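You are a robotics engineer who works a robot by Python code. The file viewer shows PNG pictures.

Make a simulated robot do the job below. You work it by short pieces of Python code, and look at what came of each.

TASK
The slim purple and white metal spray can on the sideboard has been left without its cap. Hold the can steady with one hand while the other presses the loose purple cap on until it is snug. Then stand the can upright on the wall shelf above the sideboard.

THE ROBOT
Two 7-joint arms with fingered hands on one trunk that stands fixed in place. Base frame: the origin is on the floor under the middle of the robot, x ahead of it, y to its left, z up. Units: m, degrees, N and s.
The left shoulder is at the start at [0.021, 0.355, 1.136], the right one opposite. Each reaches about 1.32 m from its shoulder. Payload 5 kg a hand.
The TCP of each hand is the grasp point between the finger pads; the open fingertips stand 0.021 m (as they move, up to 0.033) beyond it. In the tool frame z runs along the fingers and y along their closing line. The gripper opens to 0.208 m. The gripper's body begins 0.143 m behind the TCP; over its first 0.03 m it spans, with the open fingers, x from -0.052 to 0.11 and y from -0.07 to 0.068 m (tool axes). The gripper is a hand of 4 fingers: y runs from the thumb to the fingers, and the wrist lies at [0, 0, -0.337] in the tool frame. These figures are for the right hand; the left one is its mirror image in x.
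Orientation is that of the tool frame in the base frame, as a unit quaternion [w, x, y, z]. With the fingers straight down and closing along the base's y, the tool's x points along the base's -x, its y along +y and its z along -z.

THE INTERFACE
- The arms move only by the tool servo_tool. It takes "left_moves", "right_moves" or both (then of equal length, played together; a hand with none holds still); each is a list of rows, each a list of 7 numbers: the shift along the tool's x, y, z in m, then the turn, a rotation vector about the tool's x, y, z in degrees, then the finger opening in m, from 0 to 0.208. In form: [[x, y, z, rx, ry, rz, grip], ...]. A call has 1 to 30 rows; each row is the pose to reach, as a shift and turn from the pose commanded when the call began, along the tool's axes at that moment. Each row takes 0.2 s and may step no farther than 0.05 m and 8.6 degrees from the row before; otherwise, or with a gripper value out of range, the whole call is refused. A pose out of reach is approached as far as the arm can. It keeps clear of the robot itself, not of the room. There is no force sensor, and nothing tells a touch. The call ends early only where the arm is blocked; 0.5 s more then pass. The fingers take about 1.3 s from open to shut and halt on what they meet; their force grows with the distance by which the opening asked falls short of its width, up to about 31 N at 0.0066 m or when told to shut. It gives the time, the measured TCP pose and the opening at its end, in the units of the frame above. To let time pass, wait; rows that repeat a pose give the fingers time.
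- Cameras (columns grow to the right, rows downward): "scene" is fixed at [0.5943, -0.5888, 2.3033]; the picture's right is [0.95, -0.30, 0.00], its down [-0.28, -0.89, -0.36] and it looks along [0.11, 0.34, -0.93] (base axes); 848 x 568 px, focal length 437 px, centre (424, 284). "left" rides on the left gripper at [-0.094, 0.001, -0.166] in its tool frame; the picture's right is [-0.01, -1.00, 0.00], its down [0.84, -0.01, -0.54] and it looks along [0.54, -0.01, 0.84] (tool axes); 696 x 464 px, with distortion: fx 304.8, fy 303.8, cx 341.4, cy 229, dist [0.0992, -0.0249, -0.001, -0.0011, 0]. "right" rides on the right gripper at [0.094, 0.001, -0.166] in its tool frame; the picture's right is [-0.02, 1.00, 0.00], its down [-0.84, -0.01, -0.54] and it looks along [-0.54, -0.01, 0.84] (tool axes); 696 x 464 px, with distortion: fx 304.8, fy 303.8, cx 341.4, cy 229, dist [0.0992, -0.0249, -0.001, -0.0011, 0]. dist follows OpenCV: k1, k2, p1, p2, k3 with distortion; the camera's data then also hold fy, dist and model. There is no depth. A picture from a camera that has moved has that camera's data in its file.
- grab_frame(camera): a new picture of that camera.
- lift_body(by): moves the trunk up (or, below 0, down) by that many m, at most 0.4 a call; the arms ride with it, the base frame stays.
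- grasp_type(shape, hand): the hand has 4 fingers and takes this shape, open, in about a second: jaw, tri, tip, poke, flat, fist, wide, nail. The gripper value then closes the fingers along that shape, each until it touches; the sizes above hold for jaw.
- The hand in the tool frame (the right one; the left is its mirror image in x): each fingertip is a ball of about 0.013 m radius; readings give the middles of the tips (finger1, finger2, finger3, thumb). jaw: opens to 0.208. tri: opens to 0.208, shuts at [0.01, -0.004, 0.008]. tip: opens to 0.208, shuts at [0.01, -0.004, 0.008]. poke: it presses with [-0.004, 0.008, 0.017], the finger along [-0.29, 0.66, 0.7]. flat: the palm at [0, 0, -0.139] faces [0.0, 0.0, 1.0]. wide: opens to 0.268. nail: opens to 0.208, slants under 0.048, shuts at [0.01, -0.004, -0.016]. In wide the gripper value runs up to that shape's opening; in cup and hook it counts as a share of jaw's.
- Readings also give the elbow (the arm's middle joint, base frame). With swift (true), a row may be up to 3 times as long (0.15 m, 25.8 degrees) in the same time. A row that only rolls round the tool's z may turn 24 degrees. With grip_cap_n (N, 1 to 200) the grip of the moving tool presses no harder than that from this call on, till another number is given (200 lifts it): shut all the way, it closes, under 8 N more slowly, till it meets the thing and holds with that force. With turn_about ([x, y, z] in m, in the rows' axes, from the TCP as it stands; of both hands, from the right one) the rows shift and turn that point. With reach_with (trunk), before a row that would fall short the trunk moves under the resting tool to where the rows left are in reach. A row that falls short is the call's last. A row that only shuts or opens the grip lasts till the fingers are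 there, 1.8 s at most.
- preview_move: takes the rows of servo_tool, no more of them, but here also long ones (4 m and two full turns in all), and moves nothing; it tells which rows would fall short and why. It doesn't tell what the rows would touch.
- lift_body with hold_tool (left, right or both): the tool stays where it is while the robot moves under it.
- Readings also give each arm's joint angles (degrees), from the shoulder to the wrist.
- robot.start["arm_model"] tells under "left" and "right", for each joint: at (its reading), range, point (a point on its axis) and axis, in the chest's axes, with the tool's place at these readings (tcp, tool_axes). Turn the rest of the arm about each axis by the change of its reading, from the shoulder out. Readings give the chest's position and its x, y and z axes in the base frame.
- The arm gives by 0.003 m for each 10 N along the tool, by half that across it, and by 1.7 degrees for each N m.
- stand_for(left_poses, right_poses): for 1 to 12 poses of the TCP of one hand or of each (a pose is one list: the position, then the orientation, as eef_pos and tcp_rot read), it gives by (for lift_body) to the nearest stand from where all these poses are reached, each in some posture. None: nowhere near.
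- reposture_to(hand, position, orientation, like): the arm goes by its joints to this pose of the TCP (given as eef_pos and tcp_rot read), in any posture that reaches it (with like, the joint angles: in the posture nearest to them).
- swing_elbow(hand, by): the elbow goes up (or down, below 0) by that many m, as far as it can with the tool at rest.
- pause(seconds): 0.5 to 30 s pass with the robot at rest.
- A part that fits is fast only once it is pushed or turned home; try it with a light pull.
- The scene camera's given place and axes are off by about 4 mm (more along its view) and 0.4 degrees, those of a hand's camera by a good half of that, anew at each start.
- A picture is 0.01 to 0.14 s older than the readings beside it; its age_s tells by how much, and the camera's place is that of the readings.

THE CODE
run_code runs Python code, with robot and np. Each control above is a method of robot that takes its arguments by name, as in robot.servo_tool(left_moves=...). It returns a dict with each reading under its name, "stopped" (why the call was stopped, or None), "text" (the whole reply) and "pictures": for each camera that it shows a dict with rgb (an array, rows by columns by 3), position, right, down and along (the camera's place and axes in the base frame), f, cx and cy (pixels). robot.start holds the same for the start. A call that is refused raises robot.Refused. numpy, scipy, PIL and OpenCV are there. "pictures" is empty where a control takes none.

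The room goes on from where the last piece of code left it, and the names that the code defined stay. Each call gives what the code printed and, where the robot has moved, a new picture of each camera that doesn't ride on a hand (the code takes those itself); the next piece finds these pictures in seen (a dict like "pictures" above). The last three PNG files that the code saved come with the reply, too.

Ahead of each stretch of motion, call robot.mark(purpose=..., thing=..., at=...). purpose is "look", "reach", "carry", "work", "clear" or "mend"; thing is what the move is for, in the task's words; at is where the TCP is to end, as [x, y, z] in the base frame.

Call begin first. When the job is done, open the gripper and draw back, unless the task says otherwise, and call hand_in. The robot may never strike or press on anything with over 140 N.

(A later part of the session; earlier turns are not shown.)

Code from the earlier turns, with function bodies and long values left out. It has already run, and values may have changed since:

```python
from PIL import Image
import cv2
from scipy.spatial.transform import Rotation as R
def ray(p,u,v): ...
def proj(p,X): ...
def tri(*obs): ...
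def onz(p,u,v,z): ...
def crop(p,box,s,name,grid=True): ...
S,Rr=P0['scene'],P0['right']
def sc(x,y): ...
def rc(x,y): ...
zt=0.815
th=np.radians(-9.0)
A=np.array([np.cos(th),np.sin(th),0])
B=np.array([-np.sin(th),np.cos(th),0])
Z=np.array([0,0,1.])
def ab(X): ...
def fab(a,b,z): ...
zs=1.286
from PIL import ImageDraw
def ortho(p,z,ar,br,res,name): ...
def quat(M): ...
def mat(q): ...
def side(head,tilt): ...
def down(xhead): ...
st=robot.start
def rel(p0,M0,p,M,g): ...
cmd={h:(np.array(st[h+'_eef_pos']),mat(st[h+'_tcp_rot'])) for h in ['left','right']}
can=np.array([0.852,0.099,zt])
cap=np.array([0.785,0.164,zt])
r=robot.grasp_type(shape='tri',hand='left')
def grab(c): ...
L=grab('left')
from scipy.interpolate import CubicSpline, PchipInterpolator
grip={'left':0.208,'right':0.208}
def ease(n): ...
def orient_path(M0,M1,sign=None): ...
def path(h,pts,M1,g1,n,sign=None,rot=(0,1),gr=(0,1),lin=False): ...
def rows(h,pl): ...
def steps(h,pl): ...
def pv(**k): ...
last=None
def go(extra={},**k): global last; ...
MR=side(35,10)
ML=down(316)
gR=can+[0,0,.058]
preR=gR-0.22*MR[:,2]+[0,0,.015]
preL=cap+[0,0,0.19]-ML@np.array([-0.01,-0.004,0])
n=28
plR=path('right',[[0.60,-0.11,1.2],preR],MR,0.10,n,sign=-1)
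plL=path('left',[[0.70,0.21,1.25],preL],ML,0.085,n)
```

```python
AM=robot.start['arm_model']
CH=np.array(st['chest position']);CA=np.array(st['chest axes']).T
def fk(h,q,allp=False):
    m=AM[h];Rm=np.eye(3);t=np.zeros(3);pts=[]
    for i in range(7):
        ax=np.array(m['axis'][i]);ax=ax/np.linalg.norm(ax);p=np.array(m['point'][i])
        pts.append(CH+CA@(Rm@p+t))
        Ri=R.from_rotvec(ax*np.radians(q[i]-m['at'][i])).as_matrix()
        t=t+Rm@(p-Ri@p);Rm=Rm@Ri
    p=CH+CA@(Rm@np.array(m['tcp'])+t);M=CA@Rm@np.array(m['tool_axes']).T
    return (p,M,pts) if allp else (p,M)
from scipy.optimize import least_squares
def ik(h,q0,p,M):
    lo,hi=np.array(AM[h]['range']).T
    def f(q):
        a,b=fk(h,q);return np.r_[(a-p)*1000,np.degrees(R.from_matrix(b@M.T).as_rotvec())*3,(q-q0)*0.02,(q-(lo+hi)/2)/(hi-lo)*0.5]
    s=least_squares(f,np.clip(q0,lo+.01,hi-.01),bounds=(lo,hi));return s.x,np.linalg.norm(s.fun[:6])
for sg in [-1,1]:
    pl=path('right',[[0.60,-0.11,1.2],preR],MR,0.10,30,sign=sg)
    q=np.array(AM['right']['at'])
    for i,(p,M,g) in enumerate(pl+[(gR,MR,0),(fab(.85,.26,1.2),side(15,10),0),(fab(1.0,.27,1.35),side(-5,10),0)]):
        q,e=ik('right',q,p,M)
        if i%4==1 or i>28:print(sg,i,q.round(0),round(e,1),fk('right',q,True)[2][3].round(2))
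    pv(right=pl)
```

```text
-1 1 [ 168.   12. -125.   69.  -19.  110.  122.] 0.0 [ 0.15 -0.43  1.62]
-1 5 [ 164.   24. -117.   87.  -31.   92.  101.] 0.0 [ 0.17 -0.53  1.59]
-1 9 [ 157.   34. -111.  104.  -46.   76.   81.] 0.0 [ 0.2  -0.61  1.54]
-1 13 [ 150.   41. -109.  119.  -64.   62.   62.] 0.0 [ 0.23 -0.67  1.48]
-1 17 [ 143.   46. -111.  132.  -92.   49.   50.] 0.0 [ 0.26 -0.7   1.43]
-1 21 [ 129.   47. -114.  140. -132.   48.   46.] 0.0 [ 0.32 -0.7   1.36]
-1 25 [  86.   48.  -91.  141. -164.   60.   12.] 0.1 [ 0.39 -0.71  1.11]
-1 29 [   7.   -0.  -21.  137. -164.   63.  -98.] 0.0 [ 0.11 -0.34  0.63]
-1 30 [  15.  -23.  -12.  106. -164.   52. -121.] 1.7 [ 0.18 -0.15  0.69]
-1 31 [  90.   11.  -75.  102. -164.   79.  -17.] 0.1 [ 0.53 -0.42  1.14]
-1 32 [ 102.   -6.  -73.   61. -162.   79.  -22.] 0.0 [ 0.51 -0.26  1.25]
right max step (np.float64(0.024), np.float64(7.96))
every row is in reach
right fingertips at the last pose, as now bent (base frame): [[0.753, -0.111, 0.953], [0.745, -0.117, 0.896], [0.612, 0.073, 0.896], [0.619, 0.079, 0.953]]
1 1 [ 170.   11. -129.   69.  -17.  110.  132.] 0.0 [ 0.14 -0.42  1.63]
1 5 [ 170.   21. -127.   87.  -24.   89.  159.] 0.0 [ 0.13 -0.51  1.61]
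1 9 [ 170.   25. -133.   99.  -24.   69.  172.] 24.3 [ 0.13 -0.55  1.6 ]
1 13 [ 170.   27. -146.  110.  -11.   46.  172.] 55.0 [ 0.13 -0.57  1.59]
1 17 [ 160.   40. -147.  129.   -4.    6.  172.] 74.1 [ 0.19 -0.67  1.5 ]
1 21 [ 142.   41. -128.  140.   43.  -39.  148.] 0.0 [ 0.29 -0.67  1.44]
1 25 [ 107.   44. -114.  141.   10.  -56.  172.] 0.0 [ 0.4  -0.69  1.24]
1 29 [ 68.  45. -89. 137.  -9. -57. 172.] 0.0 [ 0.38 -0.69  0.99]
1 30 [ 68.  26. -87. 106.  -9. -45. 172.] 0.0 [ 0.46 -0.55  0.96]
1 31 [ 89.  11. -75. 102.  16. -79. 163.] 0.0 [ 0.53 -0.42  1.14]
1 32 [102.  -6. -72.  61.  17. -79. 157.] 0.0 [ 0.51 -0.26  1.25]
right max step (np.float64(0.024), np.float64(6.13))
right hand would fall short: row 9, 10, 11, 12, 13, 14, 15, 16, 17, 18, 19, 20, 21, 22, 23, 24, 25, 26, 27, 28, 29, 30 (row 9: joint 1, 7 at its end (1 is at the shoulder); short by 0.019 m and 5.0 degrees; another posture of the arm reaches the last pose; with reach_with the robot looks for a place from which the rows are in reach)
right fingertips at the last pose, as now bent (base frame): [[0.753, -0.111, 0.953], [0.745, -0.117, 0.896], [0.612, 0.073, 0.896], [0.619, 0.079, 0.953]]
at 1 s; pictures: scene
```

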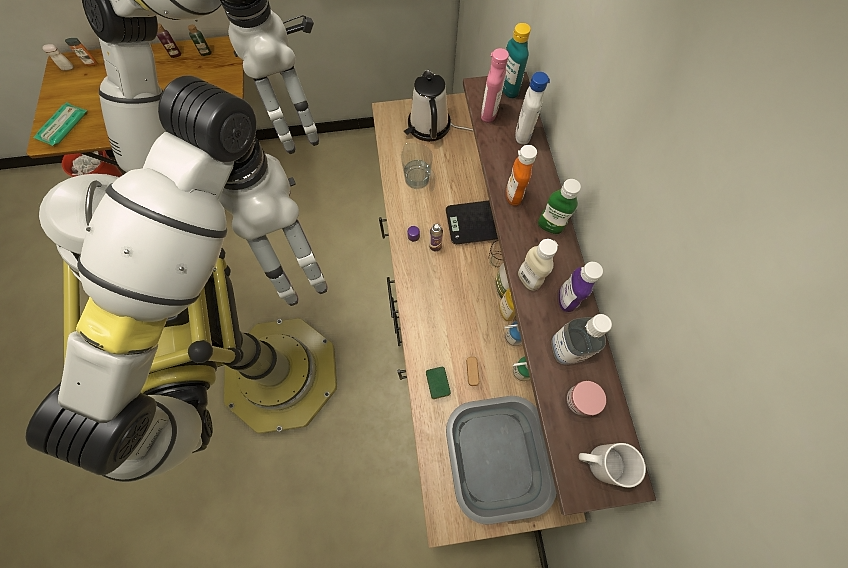

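```python
def ik_e(h,q0,p,M,ez):
    lo,hi=np.array(AM[h]['range']).T
    def f(q):
        a,b,pts=fk(h,q,True);return np.r_[(a-p)*1000,np.degrees(R.from_matrix(b@M.T).as_rotvec())*3,(pts[3][2]-ez)*300]
    s=least_squares(f,np.clip(q0,lo+.01,hi-.01),bounds=(lo,hi));return s.x,np.linalg.norm(s.fun[:6])
for nm,p,M in [('pre',preR,MR),('grasp',gR,MR)]:
  for ez in [1.0,1.1,1.2,1.3,1.4]:
    q,e=ik_e('right',np.array([100,30,-110,120,0,-50,140.]),p,M,ez);print(nm,ez,q.round(0),round(e,1),fk('right',q,True)[2][3].round(2))
q0=np.array(AM['right']['at']);q1,_=ik_e('right',np.array([100,30,-110,120,0,-50,140.]),preR,MR,1.25)
jp=[]
for t in ease(26):
    p,M,pts=fk('right',q0+(q1-q0)*t,True);jp.append((p,M,.208+(0.1-.208)*t))
    print(round(t,2),p.round(2),M[:,2].round(2),M[:,0].round(2),pts[5].round(2))
pv(right=jp)
```

```text
pre 1.0 [ 69.  45. -90. 137.  -8. -57. 172.] 1.8 [ 0.38 -0.69  0.99]
pre 1.1 [ 78.  45. -96. 137.  -1. -57. 172.] 16.7 [ 0.4  -0.69  1.05]
pre 1.2 [  88.   45. -102.  137.    6.  -55.  172.] 31.8 [ 0.41 -0.69  1.11]
pre 1.3 [  98.   44. -108.  136.   13.  -51.  172.] 47.1 [ 0.41 -0.68  1.18]
pre 1.4 [ 108.   42. -115.  134.   21.  -46.  172.] 62.5 [ 0.41 -0.67  1.24]
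grasp 1.0 [ 71.  26. -90. 106.  -5. -45. 172.] 6.3 [ 0.47 -0.55  0.98]
grasp 1.1 [ 79.  26. -96. 106.   2. -45. 172.] 21.2 [ 0.49 -0.55  1.04]
grasp 1.2 [  87.   25. -102.  106.   10.  -43.  172.] 36.2 [ 0.5  -0.54  1.1 ]
grasp 1.3 [  96.   24. -109.  105.   19.  -40.  172.] 51.2 [ 0.5  -0.53  1.17]
grasp 1.4 [ 104.   21. -116.  103.   28.  -35.  172.] 66.4 [ 0.5  -0.5   1.23]
0.01 [ 0.46 -0.12  1.51] [-0.    0.03 -1.  ] [-0.99 -0.12 -0.  ] [ 0.46 -0.13  1.85]
0.04 [ 0.48 -0.1   1.49] [-0.01  0.09 -1.  ] [-0.99 -0.12 -0.  ] [ 0.49 -0.13  1.82]
0.08 [ 0.51 -0.07  1.45] [-0.02  0.18 -0.98] [-0.99 -0.1   0.  ] [ 0.52 -0.13  1.78]
0.12 [ 0.54 -0.05  1.42] [-0.04  0.27 -0.96] [-1.   -0.08  0.02] [ 0.55 -0.14  1.74]
0.17 [ 0.56 -0.02  1.39] [-0.05  0.36 -0.93] [-1.   -0.06  0.03] [ 0.58 -0.14  1.7 ]
0.21 [0.57 0.01 1.36] [-0.07  0.44 -0.89] [-1.   -0.03  0.06] [ 0.6  -0.14  1.66]
0.25 [0.59 0.04 1.33] [-0.08  0.53 -0.85] [-1.    0.01  0.1 ] [ 0.61 -0.14  1.61]
0.29 [0.6  0.06 1.3 ] [-0.08  0.61 -0.79] [-0.99  0.05  0.14] [ 0.63 -0.15  1.57]
0.33 [0.61 0.08 1.28] [-0.08  0.68 -0.73] [-0.98  0.09  0.19] [ 0.64 -0.15  1.53]
0.38 [0.62 0.1  1.26] [-0.07  0.74 -0.67] [-0.96  0.14  0.25] [ 0.64 -0.15  1.48]
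0.42 [0.63 0.12 1.24] [-0.05  0.8  -0.6 ] [-0.93  0.18  0.31] [ 0.64 -0.15  1.44]
0.46 [0.64 0.13 1.22] [-0.02  0.85 -0.53] [-0.9   0.22  0.38] [ 0.64 -0.16  1.4 ]
0.5 [0.65 0.14 1.21] [ 0.02  0.88 -0.47] [-0.86  0.26  0.45] [ 0.64 -0.16  1.36]
0.54 [0.66 0.15 1.19] [ 0.07  0.91 -0.41] [-0.8   0.29  0.52] [ 0.63 -0.16  1.33]
0.58 [0.66 0.15 1.17] [ 0.12  0.93 -0.35] [-0.74  0.32  0.59] [ 0.62 -0.17  1.29]
0.62 [0.67 0.15 1.15] [ 0.18  0.94 -0.3 ] [-0.66  0.34  0.66] [ 0.61 -0.17  1.26]
0.67 [0.68 0.14 1.14] [ 0.25  0.93 -0.27] [-0.58  0.36  0.73] [ 0.6  -0.17  1.23]
0.71 [0.69 0.13 1.12] [ 0.32  0.92 -0.24] [-0.49  0.38  0.78] [ 0.58 -0.18  1.2 ]
0.75 [0.69 0.12 1.09] [ 0.39  0.89 -0.22] [-0.4   0.38  0.83] [ 0.56 -0.18  1.17]
0.79 [0.7  0.1  1.07] [ 0.46  0.86 -0.22] [-0.3   0.38  0.88] [ 0.54 -0.19  1.14]
0.83 [0.7  0.08 1.04] [ 0.53  0.82 -0.23] [-0.19  0.37  0.91] [ 0.52 -0.2   1.12]
0.88 [0.7  0.06 1.02] [ 0.59  0.77 -0.24] [-0.09  0.36  0.93] [ 0.5 -0.2  1.1]
0.92 [0.7  0.03 0.99] [ 0.65  0.71 -0.27] [0.01 0.34 0.94] [ 0.48 -0.21  1.08]
0.96 [0.69 0.   0.96] [ 0.7   0.65 -0.31] [0.11 0.32 0.94] [ 0.45 -0.22  1.07]
0.99 [ 0.68 -0.02  0.94] [ 0.73  0.6  -0.33] [0.18 0.3  0.94] [ 0.44 -0.22  1.06]
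1.0 [ 0.68 -0.03  0.94] [ 0.74  0.58 -0.35] [0.21 0.3  0.93] [ 0.43 -0.22  1.05]
right max step (np.float64(0.0537), np.float64(7.42))
every row is in reach
right fingertips at the last pose, as now bent (base frame): [[0.765, -0.101, 0.97], [0.753, -0.118, 0.916], [0.604, 0.058, 0.893], [0.615, 0.075, 0.948]]
at 1 s; pictures: scene
```

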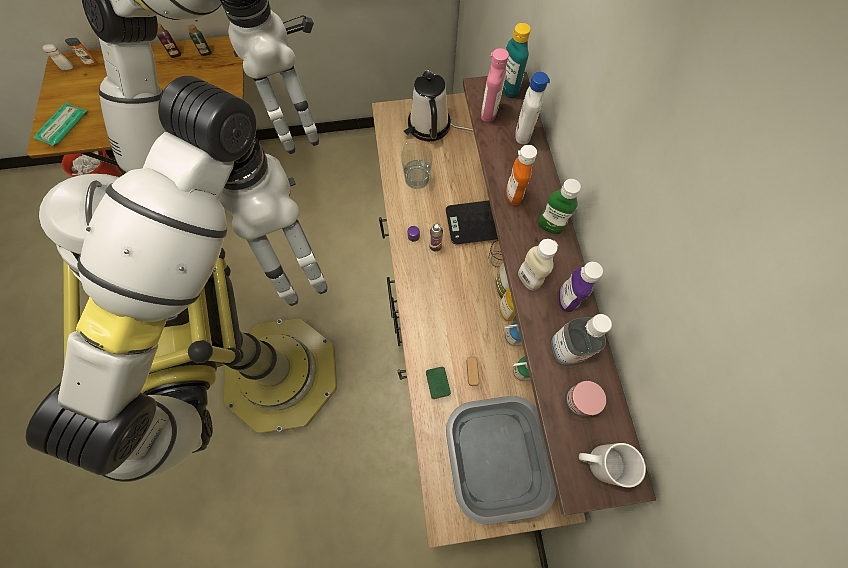

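```python
for nm,p,M in [('pre',preR,MR),('grasp',gR,MR)]:
  for ez in [0.75,0.8,0.9]:
    q,e=ik_e('right',np.array([60,30,-70,120,-10,-50,150.]),p,M,ez);print(nm,ez,q.round(0),round(e,1),fk('right',q,True)[2][3].round(2))
q1,_=ik_e('right',np.array([60,30,-70,120,-10,-50,150.]),preR,MR,0.88)
jp=[]
for t in ease(28):
    tt=np.full(7,t);tt[5]=t+0.55*t*(1-t)
    q=q0+(q1-q0)*tt;q[1]+=14*4*t*(1-t)
    p,M,pts=fk('right',q,True);jp.append((p,M,.208+(0.1-.208)*t))
    print(round(t,2),p.round(2),M[:,2].round(2),M[:,0].round(2),pts[5].round(2),pts[3].round(2))
pv(right=jp)
rest=[(gR,MR,.1),(fab(.80,.24,1.0),side(28,10),0),(fab(.82,.26,1.2),side(15,10),0),(fab(.85,.27,1.37),side(0,10),0),(fab(1.0,.27,1.37),side(-5,10),0),(fab(1.0,.27,1.345),side(-5,10),0),(fab(.82,.27,1.36),side(-5,10),0)]
pv(right=jp[1::2]+rest)
```

```text
pre 0.75 [ 28.  31. -46. 137.   4. -56. 128.] 0.0 [ 0.25 -0.6   0.75]
pre 0.8 [ 36.  37. -55. 137.   1. -55. 139.] 0.0 [ 0.29 -0.63  0.8 ]
pre 0.9 [ 52.  43. -73. 137.  -5. -56. 158.] 0.0 [ 0.34 -0.68  0.9 ]
grasp 0.75 [ 37.  15. -50. 106.   4. -44. 123.] 0.0 [ 0.34 -0.46  0.75]
grasp 0.8 [ 45.  20. -59. 106.   0. -43. 138.] 0.0 [ 0.38 -0.5   0.8 ]
grasp 0.9 [ 60.  25. -77. 106.  -6. -44. 161.] 0.0 [ 0.44 -0.54  0.9 ]
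0.01 [ 0.47 -0.12  1.51] [ 0.01  0.05 -1.  ] [-0.99 -0.13 -0.01] [ 0.47 -0.14  1.85] [ 0.16 -0.41  1.62]
0.04 [ 0.5  -0.1   1.49] [ 0.01  0.16 -0.99] [-0.99 -0.13 -0.04] [ 0.5  -0.15  1.82] [ 0.18 -0.43  1.61]
0.08 [ 0.55 -0.07  1.46] [ 0.02  0.31 -0.95] [-0.99 -0.12 -0.06] [ 0.54 -0.17  1.78] [ 0.22 -0.46  1.6 ]
0.12 [ 0.59 -0.04  1.44] [ 0.03  0.45 -0.89] [-0.99 -0.09 -0.08] [ 0.58 -0.19  1.74] [ 0.25 -0.49  1.57]
0.15 [ 0.63 -0.01  1.42] [ 0.04  0.58 -0.81] [-1.   -0.05 -0.08] [ 0.61 -0.21  1.69] [ 0.28 -0.51  1.55]
0.19 [0.66 0.01 1.4 ] [ 0.05  0.69 -0.72] [-1.    0.   -0.07] [ 0.64 -0.22  1.64] [ 0.31 -0.53  1.52]
0.23 [0.69 0.03 1.38] [ 0.07  0.78 -0.62] [-1.    0.06 -0.04] [ 0.66 -0.23  1.59] [ 0.33 -0.55  1.49]
0.27 [0.71 0.05 1.37] [ 0.1   0.85 -0.52] [-0.99  0.12  0.  ] [ 0.68 -0.24  1.54] [ 0.35 -0.57  1.46]
0.31 [0.74 0.06 1.36] [ 0.14  0.9  -0.41] [-0.98  0.18  0.06] [ 0.69 -0.25  1.5 ] [ 0.37 -0.59  1.43]
0.35 [0.76 0.06 1.34] [ 0.19  0.93 -0.32] [-0.96  0.24  0.12] [ 0.7  -0.25  1.45] [ 0.38 -0.6   1.4 ]
0.38 [0.78 0.06 1.33] [ 0.24  0.94 -0.23] [-0.94  0.29  0.2 ] [ 0.7  -0.26  1.4 ] [ 0.4  -0.62  1.36]
0.42 [0.8  0.06 1.31] [ 0.3   0.94 -0.15] [-0.9   0.33  0.28] [ 0.7  -0.26  1.36] [ 0.41 -0.63  1.33]
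0.46 [0.82 0.05 1.29] [ 0.36  0.93 -0.09] [-0.86  0.36  0.36] [ 0.69 -0.26  1.32] [ 0.41 -0.64  1.3 ]
0.5 [0.83 0.04 1.27] [ 0.42  0.91 -0.03] [-0.81  0.39  0.44] [ 0.69 -0.26  1.28] [ 0.42 -0.65  1.26]
0.54 [0.84 0.03 1.24] [0.48 0.88 0.01] [-0.75  0.41  0.52] [ 0.68 -0.26  1.24] [ 0.42 -0.66  1.23]
0.58 [0.84 0.02 1.22] [0.53 0.84 0.03] [-0.69  0.41  0.59] [ 0.66 -0.26  1.2 ] [ 0.42 -0.67  1.2 ]
0.62 [0.84 0.01 1.19] [0.59 0.81 0.05] [-0.62  0.41  0.66] [ 0.65 -0.26  1.17] [ 0.42 -0.67  1.17]
0.65 [0.84 0.01 1.16] [0.64 0.77 0.05] [-0.55  0.41  0.73] [ 0.63 -0.25  1.14] [ 0.42 -0.68  1.14]
0.69 [ 0.84 -0.    1.13] [0.68 0.73 0.05] [-0.48  0.39  0.79] [ 0.61 -0.25  1.11] [ 0.41 -0.68  1.11]
0.73 [ 0.83 -0.01  1.1 ] [0.72 0.7  0.03] [-0.4   0.37  0.84] [ 0.59 -0.25  1.09] [ 0.41 -0.68  1.08]
0.77 [ 0.81 -0.02  1.07] [0.75 0.66 0.01] [-0.32  0.35  0.88] [ 0.56 -0.24  1.06] [ 0.4  -0.68  1.05]
0.81 [ 0.8  -0.02  1.04] [ 0.77  0.64 -0.01] [-0.24  0.31  0.92] [ 0.54 -0.24  1.04] [ 0.39 -0.69  1.02]
0.85 [ 0.78 -0.02  1.01] [ 0.79  0.61 -0.04] [-0.16  0.28  0.95] [ 0.51 -0.23  1.03] [ 0.38 -0.68  0.99]
0.88 [ 0.76 -0.03  0.99] [ 0.8   0.59 -0.08] [-0.08  0.24  0.97] [ 0.48 -0.23  1.01] [ 0.37 -0.68  0.96]
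0.92 [ 0.73 -0.03  0.96] [ 0.81  0.58 -0.11] [-0.01  0.2   0.98] [ 0.46 -0.22  1.  ] [ 0.36 -0.68  0.93]
0.96 [ 0.7  -0.03  0.94] [ 0.81  0.57 -0.14] [0.07 0.15 0.99] [ 0.43 -0.22  0.99] [ 0.35 -0.68  0.91]
0.99 [ 0.68 -0.03  0.93] [ 0.81  0.57 -0.16] [0.12 0.12 0.99] [ 0.41 -0.22  0.99] [ 0.34 -0.67  0.89]
1.0 [ 0.67 -0.03  0.93] [ 0.81  0.56 -0.17] [0.14 0.1  0.98] [ 0.4  -0.22  0.98] [ 0.33 -0.67  0.88]
right max step (np.float64(0.063), np.float64(9.06))
every row is in reach
right fingertips at the last pose, as now bent (base frame): [[0.753, -0.111, 0.953], [0.745, -0.117, 0.896], [0.612, 0.073, 0.896], [0.619, 0.079, 0.953]]
right max step (np.float64(0.2231), np.float64(17.98))
right hand would fall short: row 18, 19, 21 (row 18: the arm is stretched; short by 0.112 m and 225.0 degrees; the last pose is in reach with the trunk moved by 0.05 m; with reach_with the robot looks for a place from which the rows are in reach)
right fingertips at the last pose, as now bent (base frame): [[0.857, 0.022, 1.387], [0.847, 0.023, 1.33], [0.867, 0.254, 1.33], [0.876, 0.254, 1.387]]
at 1 s; pictures: scene
```

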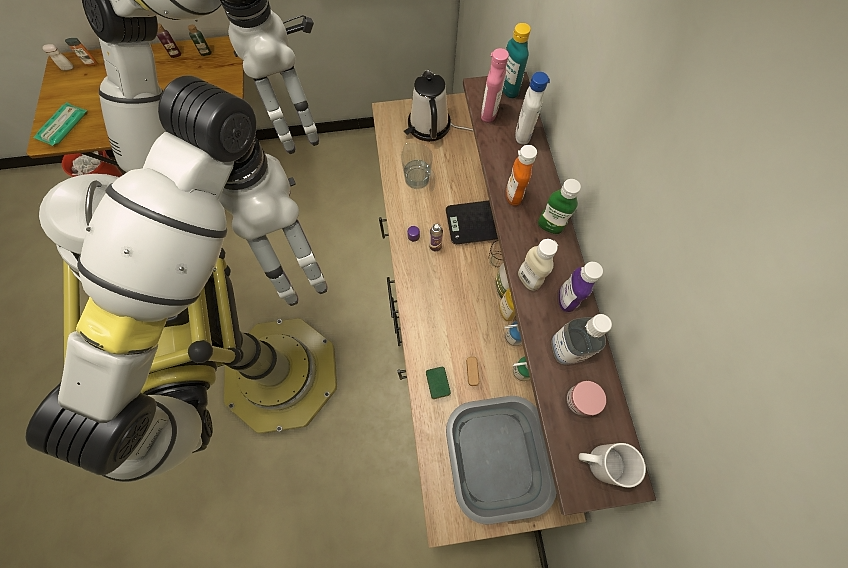

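```python
def rows(h,pl):
    p0,M0=cmd[h];out=[];prev=np.zeros(3)
    for p,M,g in pl:
        r_=np.array(rel(p0,M0,p,M,g));v=r_[3:6];n_=np.linalg.norm(v)
        if n_>1e-6:
            alt=v-360*v/n_
            if np.linalg.norm(alt-prev)<np.linalg.norm(v-prev):v=alt
        r_[3:6]=v;prev=v;out.append([float(x) for x in r_])
    return out
pR0=cmd['right'][0]
dense=[]
for t in np.linspace(0,1,201):
    tt=np.full(7,t);tt[5]=t+0.4*t*(1-t)
    q=q0+(q1-q0)*tt;q[1]+=10*4*t*(1-t)
    p,M=fk('right',q);dense.append((p,M))
# remove model offset at ends, straighten
e0=pR0-dense[0][0]
Pd=np.array([p+e0*(1-t) for (p,M),t in zip(dense,np.linspace(0,1,201))])
s=np.clip((Pd[0,2]-Pd[:,2])/(Pd[0,2]-Pd[-1,2]),0,1)
line=pR0+(preR-pR0)*s[:,None]
Pd=line+0.42*(Pd-line)
Md=[M for p,M in dense];Md[-1]=MR
dl=np.array([max(np.linalg.norm(Pd[i+1]-Pd[i])/0.045,np.degrees(R.from_matrix(Md[i].T@Md[i+1]).magnitude())/8) for i in range(200)])
cs=np.r_[0,np.cumsum(dl)];print(cs[-1]);cs/=cs[-1]
from scipy.spatial.transform import Slerp
sl=Slerp(cs,R.from_matrix(np.array(Md)));fp=PchipInterpolator(cs,Pd)
n=27
plR=[(fp(min(t,1)),sl(min(t,1)).as_matrix(),.208+(0.1-.208)*t) for t in ease(n)]
plL=path('left',[[0.66,0.25,1.25],preL],ML,0.085,n)
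q=q0
for (p,M,g),(pl_,_,_) in list(zip(plR,plL))[::2]:
    q,e=ik('right',q,p,M);print(p.round(2),M[:,2].round(2),q.round(0),round(e,1),'L',pl_.round(2),round(np.linalg.norm(p-pl_),2))
pv(left=plL,right=plR)
pv(right=plR[::2]+rest)
```

```text
22.585881763506826
[ 0.46 -0.13  1.51] [ 0.    0.04 -1.  ] [ 168.   10. -128.   65.  -16.  113.  127.] 0.0 L [0.51 0.27 1.46] 0.4
[ 0.49 -0.1   1.46] [ 0.    0.23 -0.97] [ 165.   16. -127.   74.  -13.   99.  128.] 0.0 L [0.53 0.27 1.43] 0.37
[ 0.53 -0.07  1.41] [-0.01  0.46 -0.89] [ 161.   24. -126.   83.  -10.   83.  128.] 0.0 L [0.56 0.27 1.4 ] 0.34
[ 0.56 -0.05  1.37] [-0.01  0.66 -0.75] [ 156.   30. -126.   92.   -7.   67.  128.] 0.0 L [0.59 0.26 1.36] 0.31
[ 0.59 -0.03  1.33] [ 0.01  0.81 -0.58] [ 151.   36. -125.  100.   -2.   53.  128.] 0.0 L [0.61 0.26 1.32] 0.29
[ 0.61 -0.01  1.31] [ 0.06  0.91 -0.4 ] [ 144.   42. -123.  107.    2.   39.  126.] 0.0 L [0.64 0.25 1.29] 0.27
[ 0.63 -0.    1.28] [ 0.15  0.96 -0.23] [ 135.   47. -119.  114.    8.   25.  124.] 0.0 L [0.66 0.25 1.25] 0.26
[ 0.64 -0.    1.24] [ 0.26  0.96 -0.1 ] [ 121.   52. -110.  120.   13.   10.  121.] 0.0 L [0.68 0.24 1.21] 0.25
[ 0.66 -0.    1.2 ] [ 0.39  0.92 -0.  ] [101.  54. -94. 126.  11.  -4. 124.] 0.0 L [0.7  0.23 1.18] 0.24
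[ 0.67 -0.01  1.14] [0.52 0.85 0.04] [ 83.  53. -82. 130.   4. -18. 132.] 0.0 L [0.72 0.22 1.14] 0.23
[ 0.68 -0.01  1.08] [0.64 0.77 0.03] [ 70.  51. -77. 133.  -2. -31. 140.] 0.0 L [0.74 0.2  1.1 ] 0.22
[ 0.69 -0.02  1.02] [ 0.73  0.68 -0.03] [ 61.  47. -74. 135.  -6. -42. 147.] 0.0 L [0.76 0.18 1.06] 0.22
[ 0.68 -0.02  0.96] [ 0.79  0.6  -0.12] [ 55.  44. -73. 136.  -6. -52. 154.] 0.0 L [0.78 0.16 1.02] 0.22
[ 0.67 -0.03  0.93] [ 0.81  0.56 -0.17] [ 52.  43. -72. 137.  -5. -56. 157.] 0.0 L [0.79 0.15 1.  ] 0.23
left max step (np.float64(0.0232), np.float64(5.16))
right max step (np.float64(0.0407), np.float64(7.23))
every row is in reach
left fingertips at the last pose, as now bent (base frame): [[0.688, 0.091, 0.997], [0.729, 0.05, 0.997], [0.892, 0.219, 0.997], [0.85, 0.259, 0.997]]
right fingertips at the last pose, as now bent (base frame): [[0.753, -0.111, 0.953], [0.745, -0.117, 0.896], [0.612, 0.073, 0.896], [0.619, 0.079, 0.953]]
right max step (np.float64(0.2231), np.float64(15.0))
right hand would fall short: row 18, 19, 21 (row 18: the arm would meet the other arm; short by 0.018 m and 2.0 degrees; the last pose is in reach with the trunk moved by 0.05 m; with reach_with the robot looks for a place from which the rows are in reach)
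right fingertips at the last pose, as now bent (base frame): [[0.857, 0.022, 1.387], [0.847, 0.023, 1.33], [0.867, 0.254, 1.33], [0.876, 0.254, 1.387]]
at 1 s; pictures: scene
```

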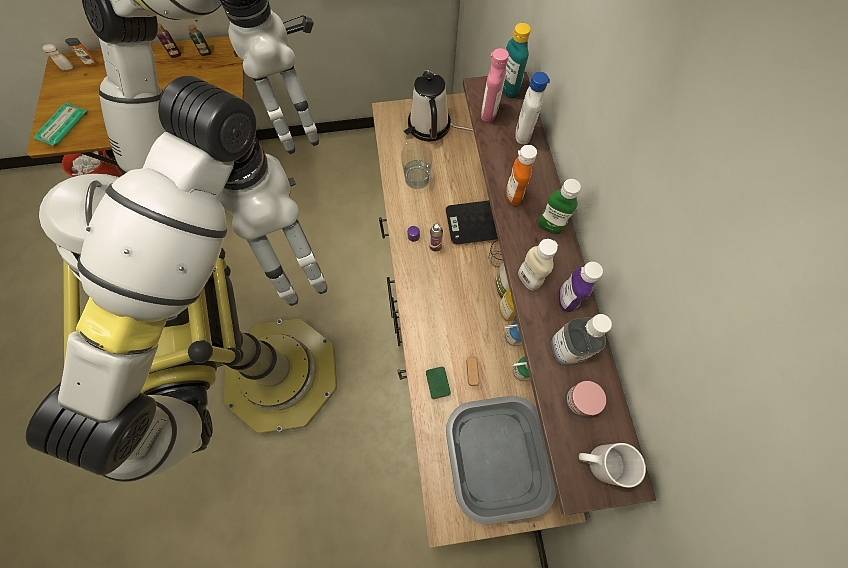

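```python
robot.mark(purpose='reach',thing='purple cap (left hand) and spray can (right hand)',at=[float(x) for x in preL])
r=go(left=plL,right=plR)
L1=grab('left');R1=grab('right')
Image.fromarray(L1['rgb']).save('l.png');Image.fromarray(R1['rgb']).save('r.png')
```

```text
time: 6.8
left_eef_pos: [0.7907, 0.1535, 1.007]
left_tcp_rot: [-0.001, 0.928, -0.374, -0.001]
left_finger_gap: 0.085
left_shape: tri
left_fingertips: [[-0.0295, 0.0549, 0.008], [0.0292, 0.0549, 0.008], [0.029, -0.0552, 0.0089], [-0.0299, -0.0561, 0.0088]]
left_joint angles: [126.4, 15.0, -126.5, 75.2, -49.1, 78.6, 90.4]
left_elbow: [0.4358, 0.4598, 1.4142]
right_eef_pos: [0.6756, -0.0249, 0.9257]
right_tcp_rot: [-0.192, 0.731, 0.23, 0.613]
right_finger_gap: 0.1002
right_shape: jaw
right_fingertips: [[0.0287, 0.0632, 0.0076], [-0.0293, 0.0628, 0.0087], [-0.0288, -0.063, 0.0081], [0.0294, -0.0633, 0.0079]]
right_joint angles: [45.8, 40.8, -65.7, 136.3, -2.4, -55.6, 150.7]
right_elbow: [0.3221, -0.6629, 0.86]
left joints allow a turn about the tool's z of: [270.0, -90.0]
right joints allow a turn about the tool's z of: [110.0, -360.0]
trunk travel left (down, up): [-0.513, 0.108]
chest position: [0.0016, 0.0003, 1.1356]
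chest axes: [[1.0, 0.0, -0.0037], [0.0, 1.0, -0.0001], [0.0037, 0.0001, 1.0]]
stopped None
left err mm [ 1.3 -0.7  2. ] deg [0.15 0.06 0.1 ]
right err mm [ 1.1  0.4 -0.5] deg [-0.09  0.01 -0.13]
at 7 s; pictures: scene, l.png, r.png
```

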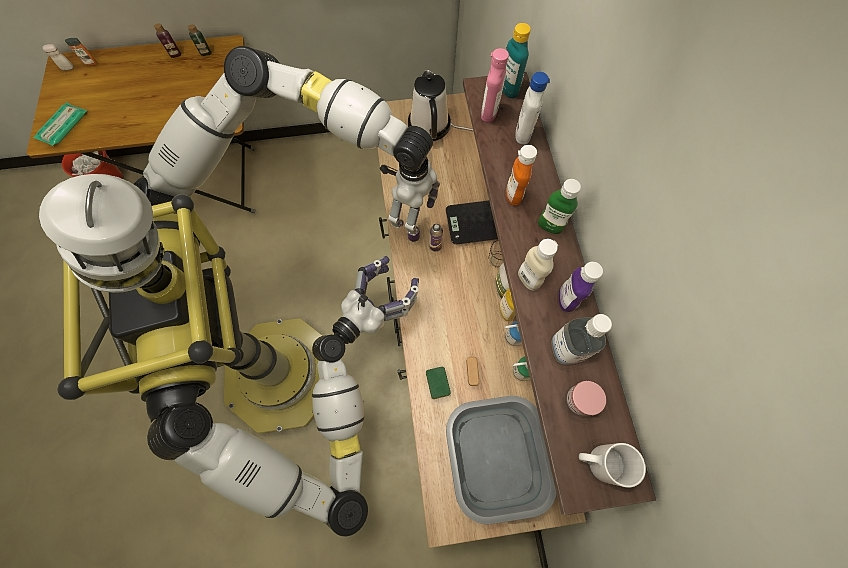

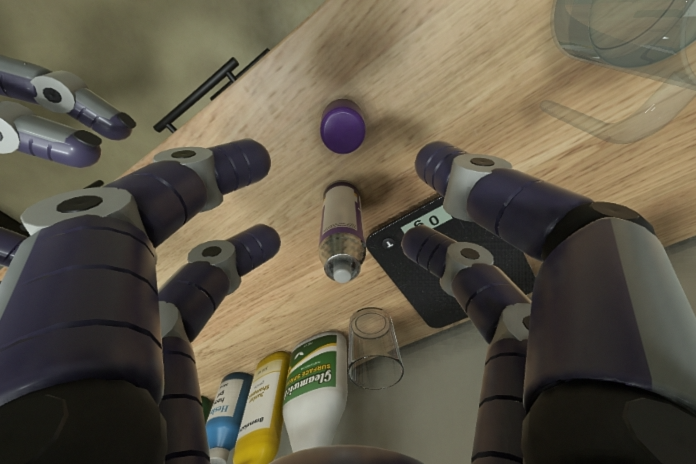

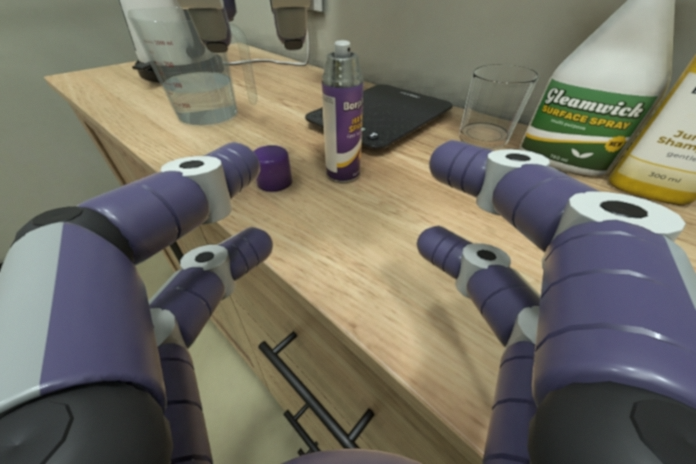

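```python
crop(L1,(290,85,400,300),5,'a.png')
crop(R1,(240,30,390,205),6,'b.png')
```

```text
at 7 s; pictures: a.png, b.png
```

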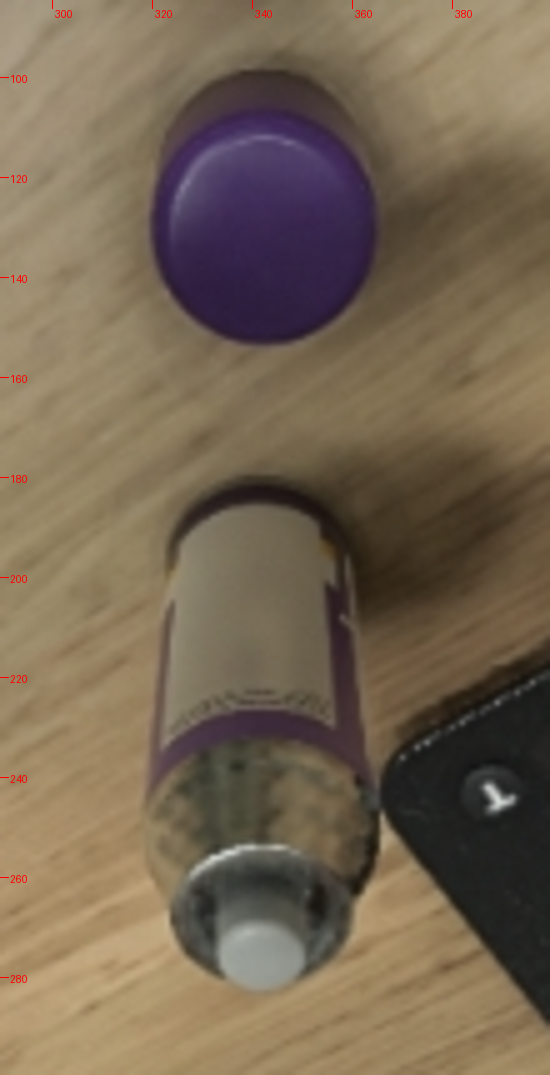

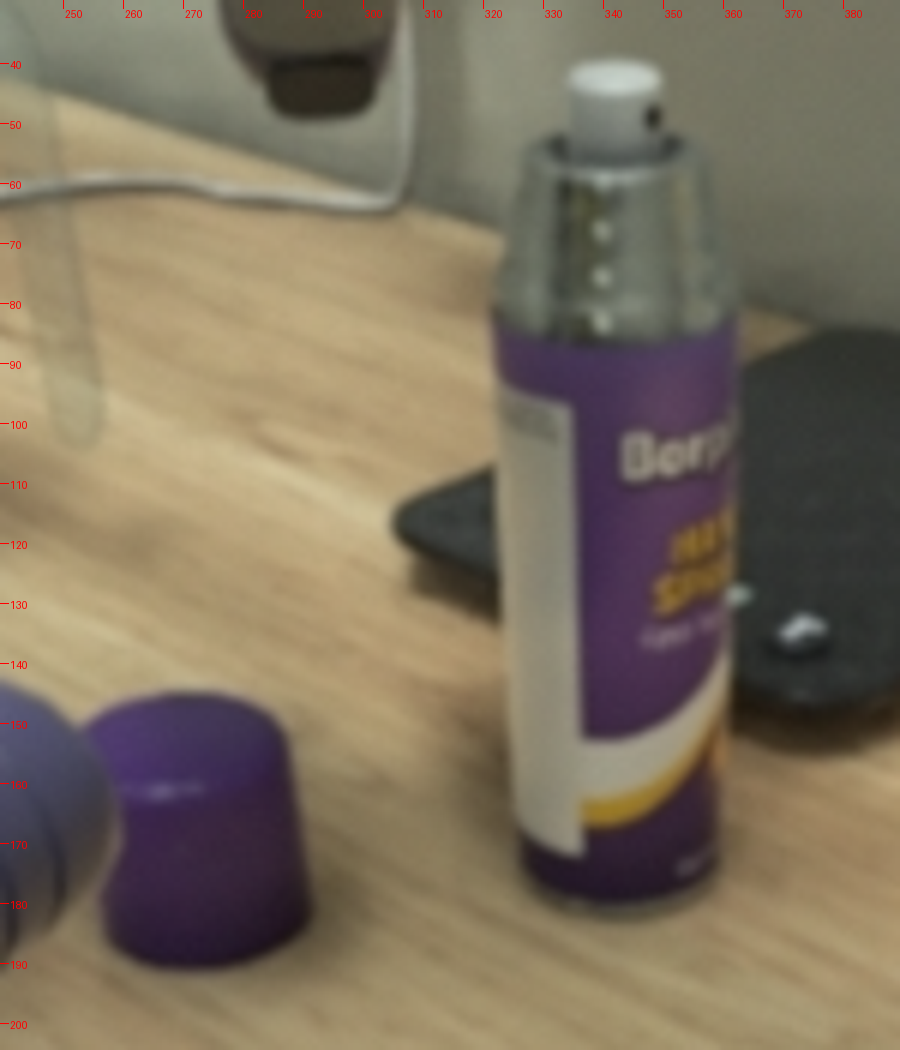

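```python
lc=lambda x,y:(290+x/5-.5,85+y/5-.5)
rc=lambda x,y:(240+x/6-.5,30+y/6-.5)
print('nozzle',tri((L1,*lc(262,955)),(R1,*rc(615,77))))
print('cap top',tri((L1,*lc(264,232)),(R1,*rc(182,738))))
def circ(c,r,ax=Z,n=120):
    ax=np.array(ax,float);u=np.cross(ax,[1,0.1,0]);u/=np.linalg.norm(u);v=np.cross(ax,u)
    t=np.linspace(0,2*np.pi,n)[:,None];return np.array(c)+r*(np.cos(t)*u+np.sin(t)*v)
def fitc(obs,x0):
    def f(x):
        o=[]
        for p,pts in obs:
            uv=proj(p,circ(x[:3],x[3],n=1500))
            o+=[np.min(np.linalg.norm(uv-np.array(q),axis=1)) for q in pts]
        return o
    s=least_squares(f,x0,x_scale=0.001,diff_step=None);return s.x.round(4),np.round(s.fun,1)
print('can base',fitc([(L1,[lc(260,478),lc(170,545),lc(200,499),lc(320,499),lc(349,545)]),(R1,[rc(622,916),rc(522,865),rc(720,865),rc(560,904),rc(690,901)])],[.852,.099,.815,.022]))
print('label top',fitc([(L1,[lc(262,735),lc(165,780),lc(360,780),lc(200,750),lc(320,749)]),(R1,[rc(617,346),rc(493,305),rc(740,308),rc(540,337),rc(700,335)])],[.852,.099,.925,.022]))
print('neck top',fitc([(L1,[lc(262,845),lc(171,912),lc(353,912),lc(200,865),lc(325,865)]),(R1,[rc(617,180),rc(527,152),rc(703,152),rc(560,174),rc(675,174)])],[.852,.099,.955,.015]))
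print('cap base',fitc([(L1,[lc(262,69),lc(200,92),lc(325,92),lc(165,150),lc(363,150)]),(R1,[rc(200,968),rc(313,905),rc(104,925),rc(140,959),rc(275,950)])],[.785,.164,.815,.022]))
print('cap shoulder',fitc([(L1,[lc(263,108),lc(151,228),lc(378,228),lc(264,345),lc(185,143),lc(343,143),lc(185,312),lc(343,312)]),(R1,[rc(289,748)])],[.785,.164,.85,.022]))
```

```text
nozzle (array([0.8514, 0.0976, 0.9709]), [0.0006, 0.0006])
cap top (array([0.7841, 0.1616, 0.8608]), [0.0014, 0.0014])
can base (array([0.8508, 0.098 , 0.8205, 0.0233]), array([0.5, 0.2, 0.3, 0.3, 0. , 0.1, 0.9, 0.1, 0.5, 0.1]))
label top (array([0.8531, 0.0961, 0.9287, 0.022 ]), array([0.7, 0.4, 0.2, 0.6, 0.8, 5.9, 6.8, 4. , 1.9, 2.7]))
neck top (array([0.8532, 0.096 , 0.9556, 0.0163]), array([0.7, 0.3, 0.3, 0.6, 0.6, 3.8, 4.4, 2.4, 1.2, 2.3]))
cap base (array([0.7837, 0.1619, 0.8204, 0.0231]), array([0.6, 0.4, 0.1, 0.2, 0.2, 0.2, 0.1, 0.8, 0.5, 0.2]))
cap shoulder (array([0.7847, 0.1609, 0.852 , 0.0232]), array([0.3, 0.1, 0. , 0.1, 0.1, 0.2, 0.1, 0. , 0. ]))
at 7 s; pictures: none, as the robot has not moved
```

```python
def fitc(obs,x0,fixr=None):
    def f(x):
        o=[]
        for p,pts in obs:
            C=proj(p,circ(x[:3],fixr or x[3],n=400))
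            for q in pts:
                o.append(cv2.pointPolygonTest((C*16).astype(np.float32).reshape(-1,1,2),(float(q[0]*16),float(q[1]*16)),True)/16)
        return np.array(o)
    def J(x):
        return np.stack([(f(x+1e-4*e)-f(x-1e-4*e))/2e-4 for e in np.eye(4)],1)
    s=least_squares(f,x0,jac=J,x_scale=0.001);return s.x.round(4),np.round(s.fun,1)
print('can base',fitc([(L1,[lc(260,478),lc(170,545),lc(200,499),lc(320,499),lc(349,545)]),(R1,[rc(622,916),rc(522,865),rc(720,865),rc(560,904),rc(690,901)])],[.852,.099,.815,.022]))
print('label top',fitc([(L1,[lc(262,735),lc(165,780),lc(360,780),lc(200,750),lc(320,749)]),(R1,[rc(617,346),rc(493,305),rc(740,308),rc(540,337),rc(700,335)])],[.8515,.098,.92,.022]))
print('neck top',fitc([(L1,[lc(262,845),lc(171,912),lc(353,912),lc(200,865),lc(325,865)]),(R1,[rc(617,180),rc(527,152),rc(703,152),rc(560,174),rc(675,174)])],[.8515,.098,.951,.015]))
def overlay(p,curves,box,s,name):
    im=crop(p,box,s,name);d=ImageDraw.Draw(im)
    for c in curves:
        uv=(proj(p,c)-np.array(box[:2])+.5)*s
        for x,y in uv:d.ellipse([x-1,y-1,x+1,y+1],fill='lime')
    im.save(name);return im
can=np.array([.8513,.0978,.819]);cap=np.array([.7842,.1617,.819])
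cv=[circ(can,.0225,n=50),circ(can+[0,0,.103],.0225,n=50),circ(can+[0,0,.133],.0162,n=50),circ(can+[0,0,.152],.0075,n=30),circ(cap,.023,n=50),circ(cap+[0,0,.036],.023,n=50),circ(cap+[0,0,.04],.018,n=50)]
overlay(L1,cv,(290,85,400,300),5,'a.png');overlay(R1,cv,(240,30,390,205),6,'b.png');None
```

```text
can base (array([0.8509, 0.0979, 0.8205, 0.0233]), array([-0.5, -0.1, -0.3, -0.3,  0. ,  0.1,  0.9,  0.1,  0.5, -0.1]))
label top (array([0.8531, 0.0961, 0.9287, 0.022 ]), array([ 0.7,  0.4,  0.1,  0.6,  0.8,  5.9, -6.8, -3.9,  1.9,  2.8]))
neck top (array([0.8532, 0.096 , 0.9556, 0.0163]), array([ 0.7, -0.3, -0.3,  0.6,  0.6,  3.8, -4.4, -2.4,  1.2,  2.3]))
at 7 s; pictures: a.png, b.png
```

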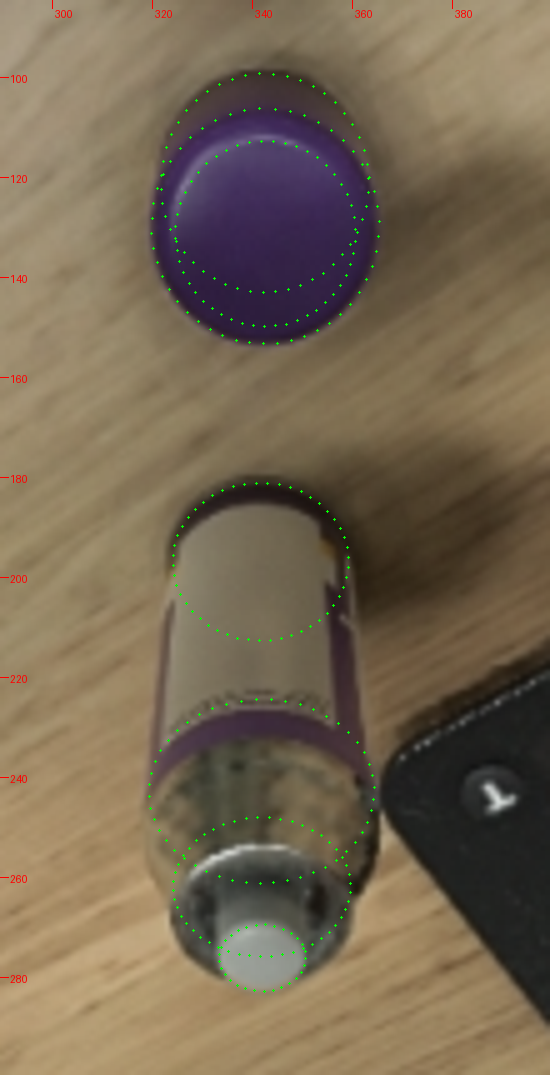

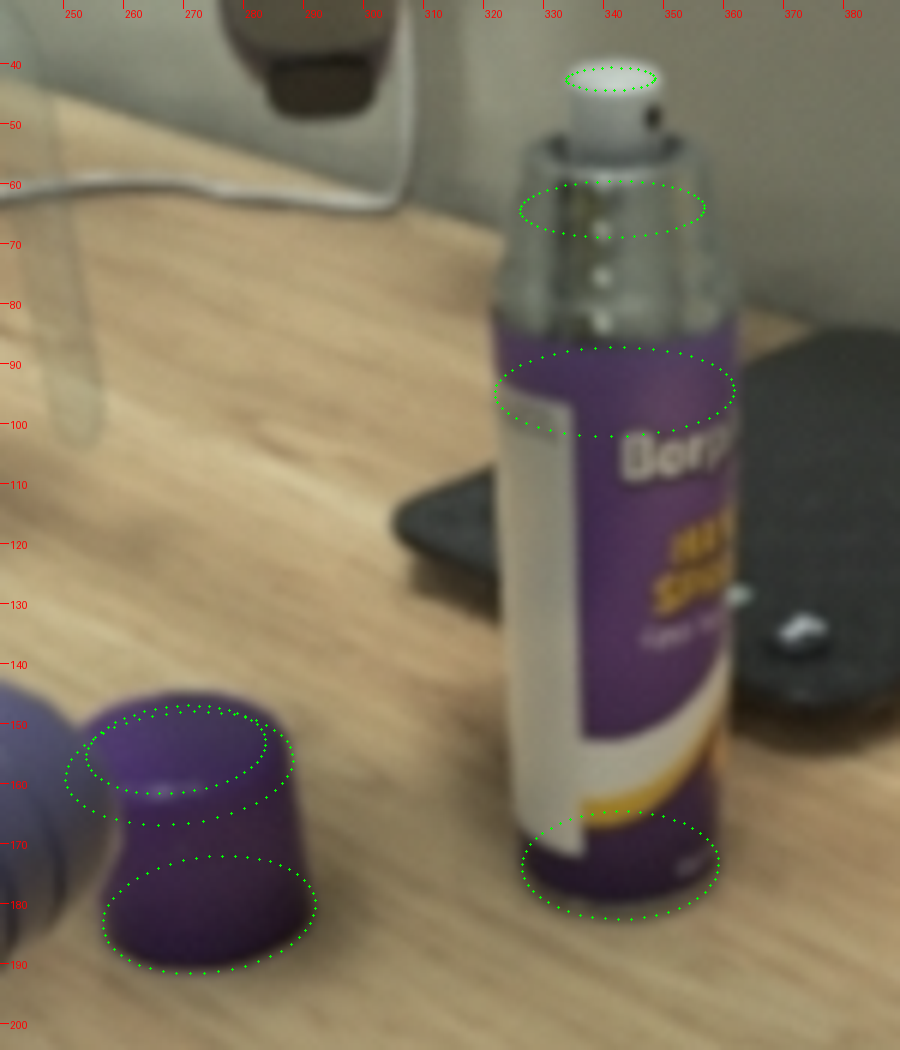

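```python
def rebase(h,r=None):
    r=r or last;cmd[h]=(np.array(r[h+'_eef_pos']),mat(r[h+'_tcp_rot']))
rebase('left');rebase('right')
gL=np.array([cap[0],cap[1],0.851])
robot.mark(purpose='reach',thing='purple cap',at=[float(x) for x in gL])
pl=path('left',[[cap[0],cap[1],0.93],gL],ML,0.045,8)
print(steps('left',pl))
r=go(left=pl)
L2=grab('left');R2=grab('right')
Image.fromarray(L2['rgb']).save('l.png');Image.fromarray(R2['rgb']).save('r.png')
```

```text
(np.float64(0.0225), np.float64(0.03))
time: 8.9
left_eef_pos: [0.7838, 0.1619, 0.8492]
left_tcp_rot: [-0.001, 0.927, -0.374, 0.0]
left_finger_gap: 0.0433
left_shape: tri
left_fingertips: [[-0.0295, 0.0325, 0.0082], [0.0291, 0.0335, 0.0075], [0.0283, -0.0325, 0.0078], [-0.0287, -0.0339, 0.0084]]
left_joint angles: [117.2, 17.6, -127.0, 82.0, -58.6, 68.8, 95.8]
left_elbow: [0.469, 0.4808, 1.3387]
right_eef_pos: [0.6755, -0.0247, 0.926]
right_tcp_rot: [-0.192, 0.731, 0.23, 0.613]
right_finger_gap: 0.1002
right_shape: jaw
right_fingertips: [[0.0287, 0.0632, 0.0076], [-0.0293, 0.0628, 0.0087], [-0.0288, -0.063, 0.0081], [0.0294, -0.0633, 0.0079]]
right_joint angles: [45.9, 40.7, -65.7, 136.4, -2.4, -55.8, 150.6]
right_elbow: [0.323, -0.6605, 0.8634]
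left joints allow a turn about the tool's z of: [270.0, -80.0]
trunk travel left (down, up): [-0.513, 0.108]
chest position: [0.0008, 0.0001, 1.1358]
chest axes: [[1.0, 0.0, -0.0038], [0.0, 1.0, 0.0], [0.0038, 0.0, 1.0]]
stopped None
left err mm [-0.4  0.2 -1.8] deg [ 0.11 -0.04  0.06]
right err mm [-0.1  0.2  0.3] deg [0. 0. 0.]
at 9 s; pictures: scene, l.png, r.png
```

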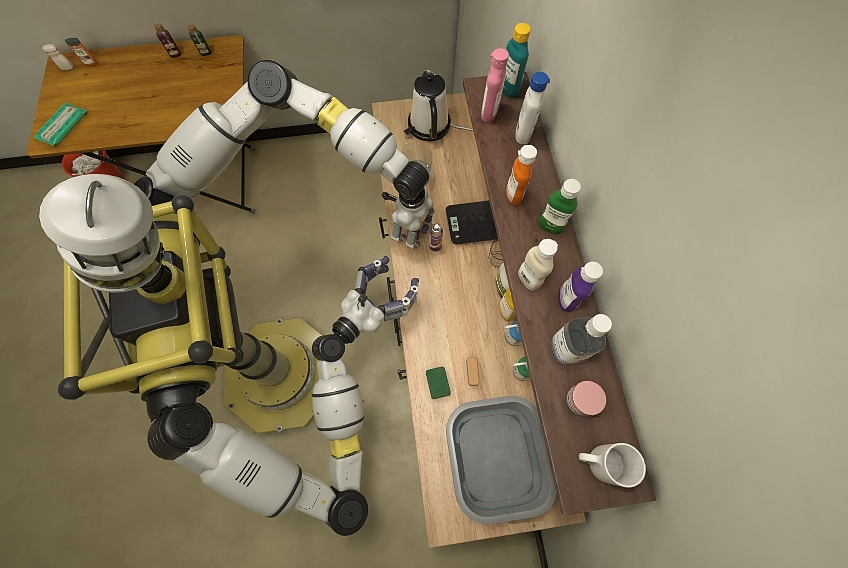

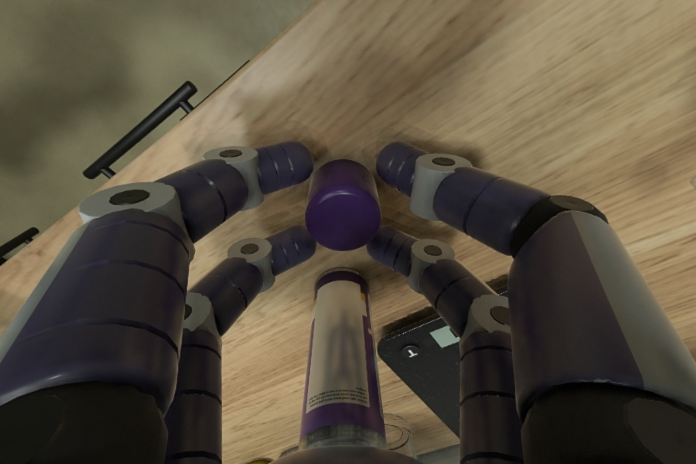

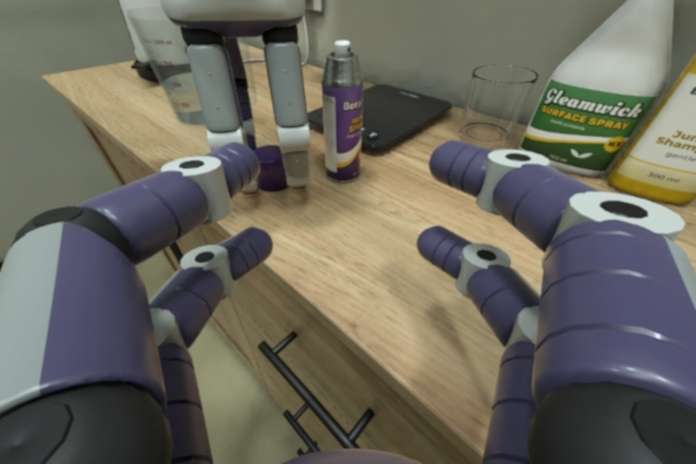

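```python
robot.mark(purpose='reach',thing='purple cap',at=[float(x) for x in gL])
r=go(extra={'grip_cap_n':20},left=[(cmd['left'][0],cmd['left'][1],0.0)])
L3=grab('left');R3=grab('right')
cvc=[circ(cap,.023,n=50),circ(cap+[0,0,.036],.023,n=50),circ(cap+[0,0,.04],.018,n=50)]
overlay(L2,cvc,(260,120,430,290),5,'a.png');overlay(L3,cvc,(260,120,430,290),5,'b.png');crop(R3,(200,100,380,220),5,'c.png');None
```

```text
time: 10.7
left_eef_pos: [0.7837, 0.1621, 0.8494]
left_tcp_rot: [-0.001, 0.927, -0.374, 0.0]
left_finger_gap: 0.014
left_shape: tri
left_fingertips: [[-0.0291, 0.0119, 0.0047], [0.0292, 0.0082, 0.0043], [0.0289, -0.012, 0.0061], [-0.0298, -0.0162, 0.0056]]
left_joint angles: [117.2, 17.6, -127.0, 82.1, -58.6, 68.7, 95.9]
left_elbow: [0.4711, 0.4831, 1.343]
right_eef_pos: [0.6754, -0.0248, 0.926]
right_tcp_rot: [-0.192, 0.731, 0.23, 0.613]
right_finger_gap: 0.1002
right_shape: jaw
right_fingertips: [[0.0287, 0.0632, 0.0076], [-0.0293, 0.0628, 0.0087], [-0.0288, -0.063, 0.0081], [0.0294, -0.0633, 0.0079]]
right_joint angles: [45.9, 40.8, -65.7, 136.4, -2.4, -55.8, 150.6]
right_elbow: [0.323, -0.6605, 0.8634]
left joints allow a turn about the tool's z of: [270.0, -80.0]
trunk travel left (down, up): [-0.513, 0.108]
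chest position: [0.0007, 0.0001, 1.1358]
chest axes: [[1.0, 0.0, -0.0037], [0.0, 1.0, 0.0], [0.0037, 0.0, 1.0]]
stopped None
left err mm [-0.5  0.4 -1.6] deg [ 0.11 -0.04  0.06]
right err mm [-0.2  0.1  0.3] deg [0. 0. 0.]
at 11 s; pictures: scene, a.png, b.png, c.png
```

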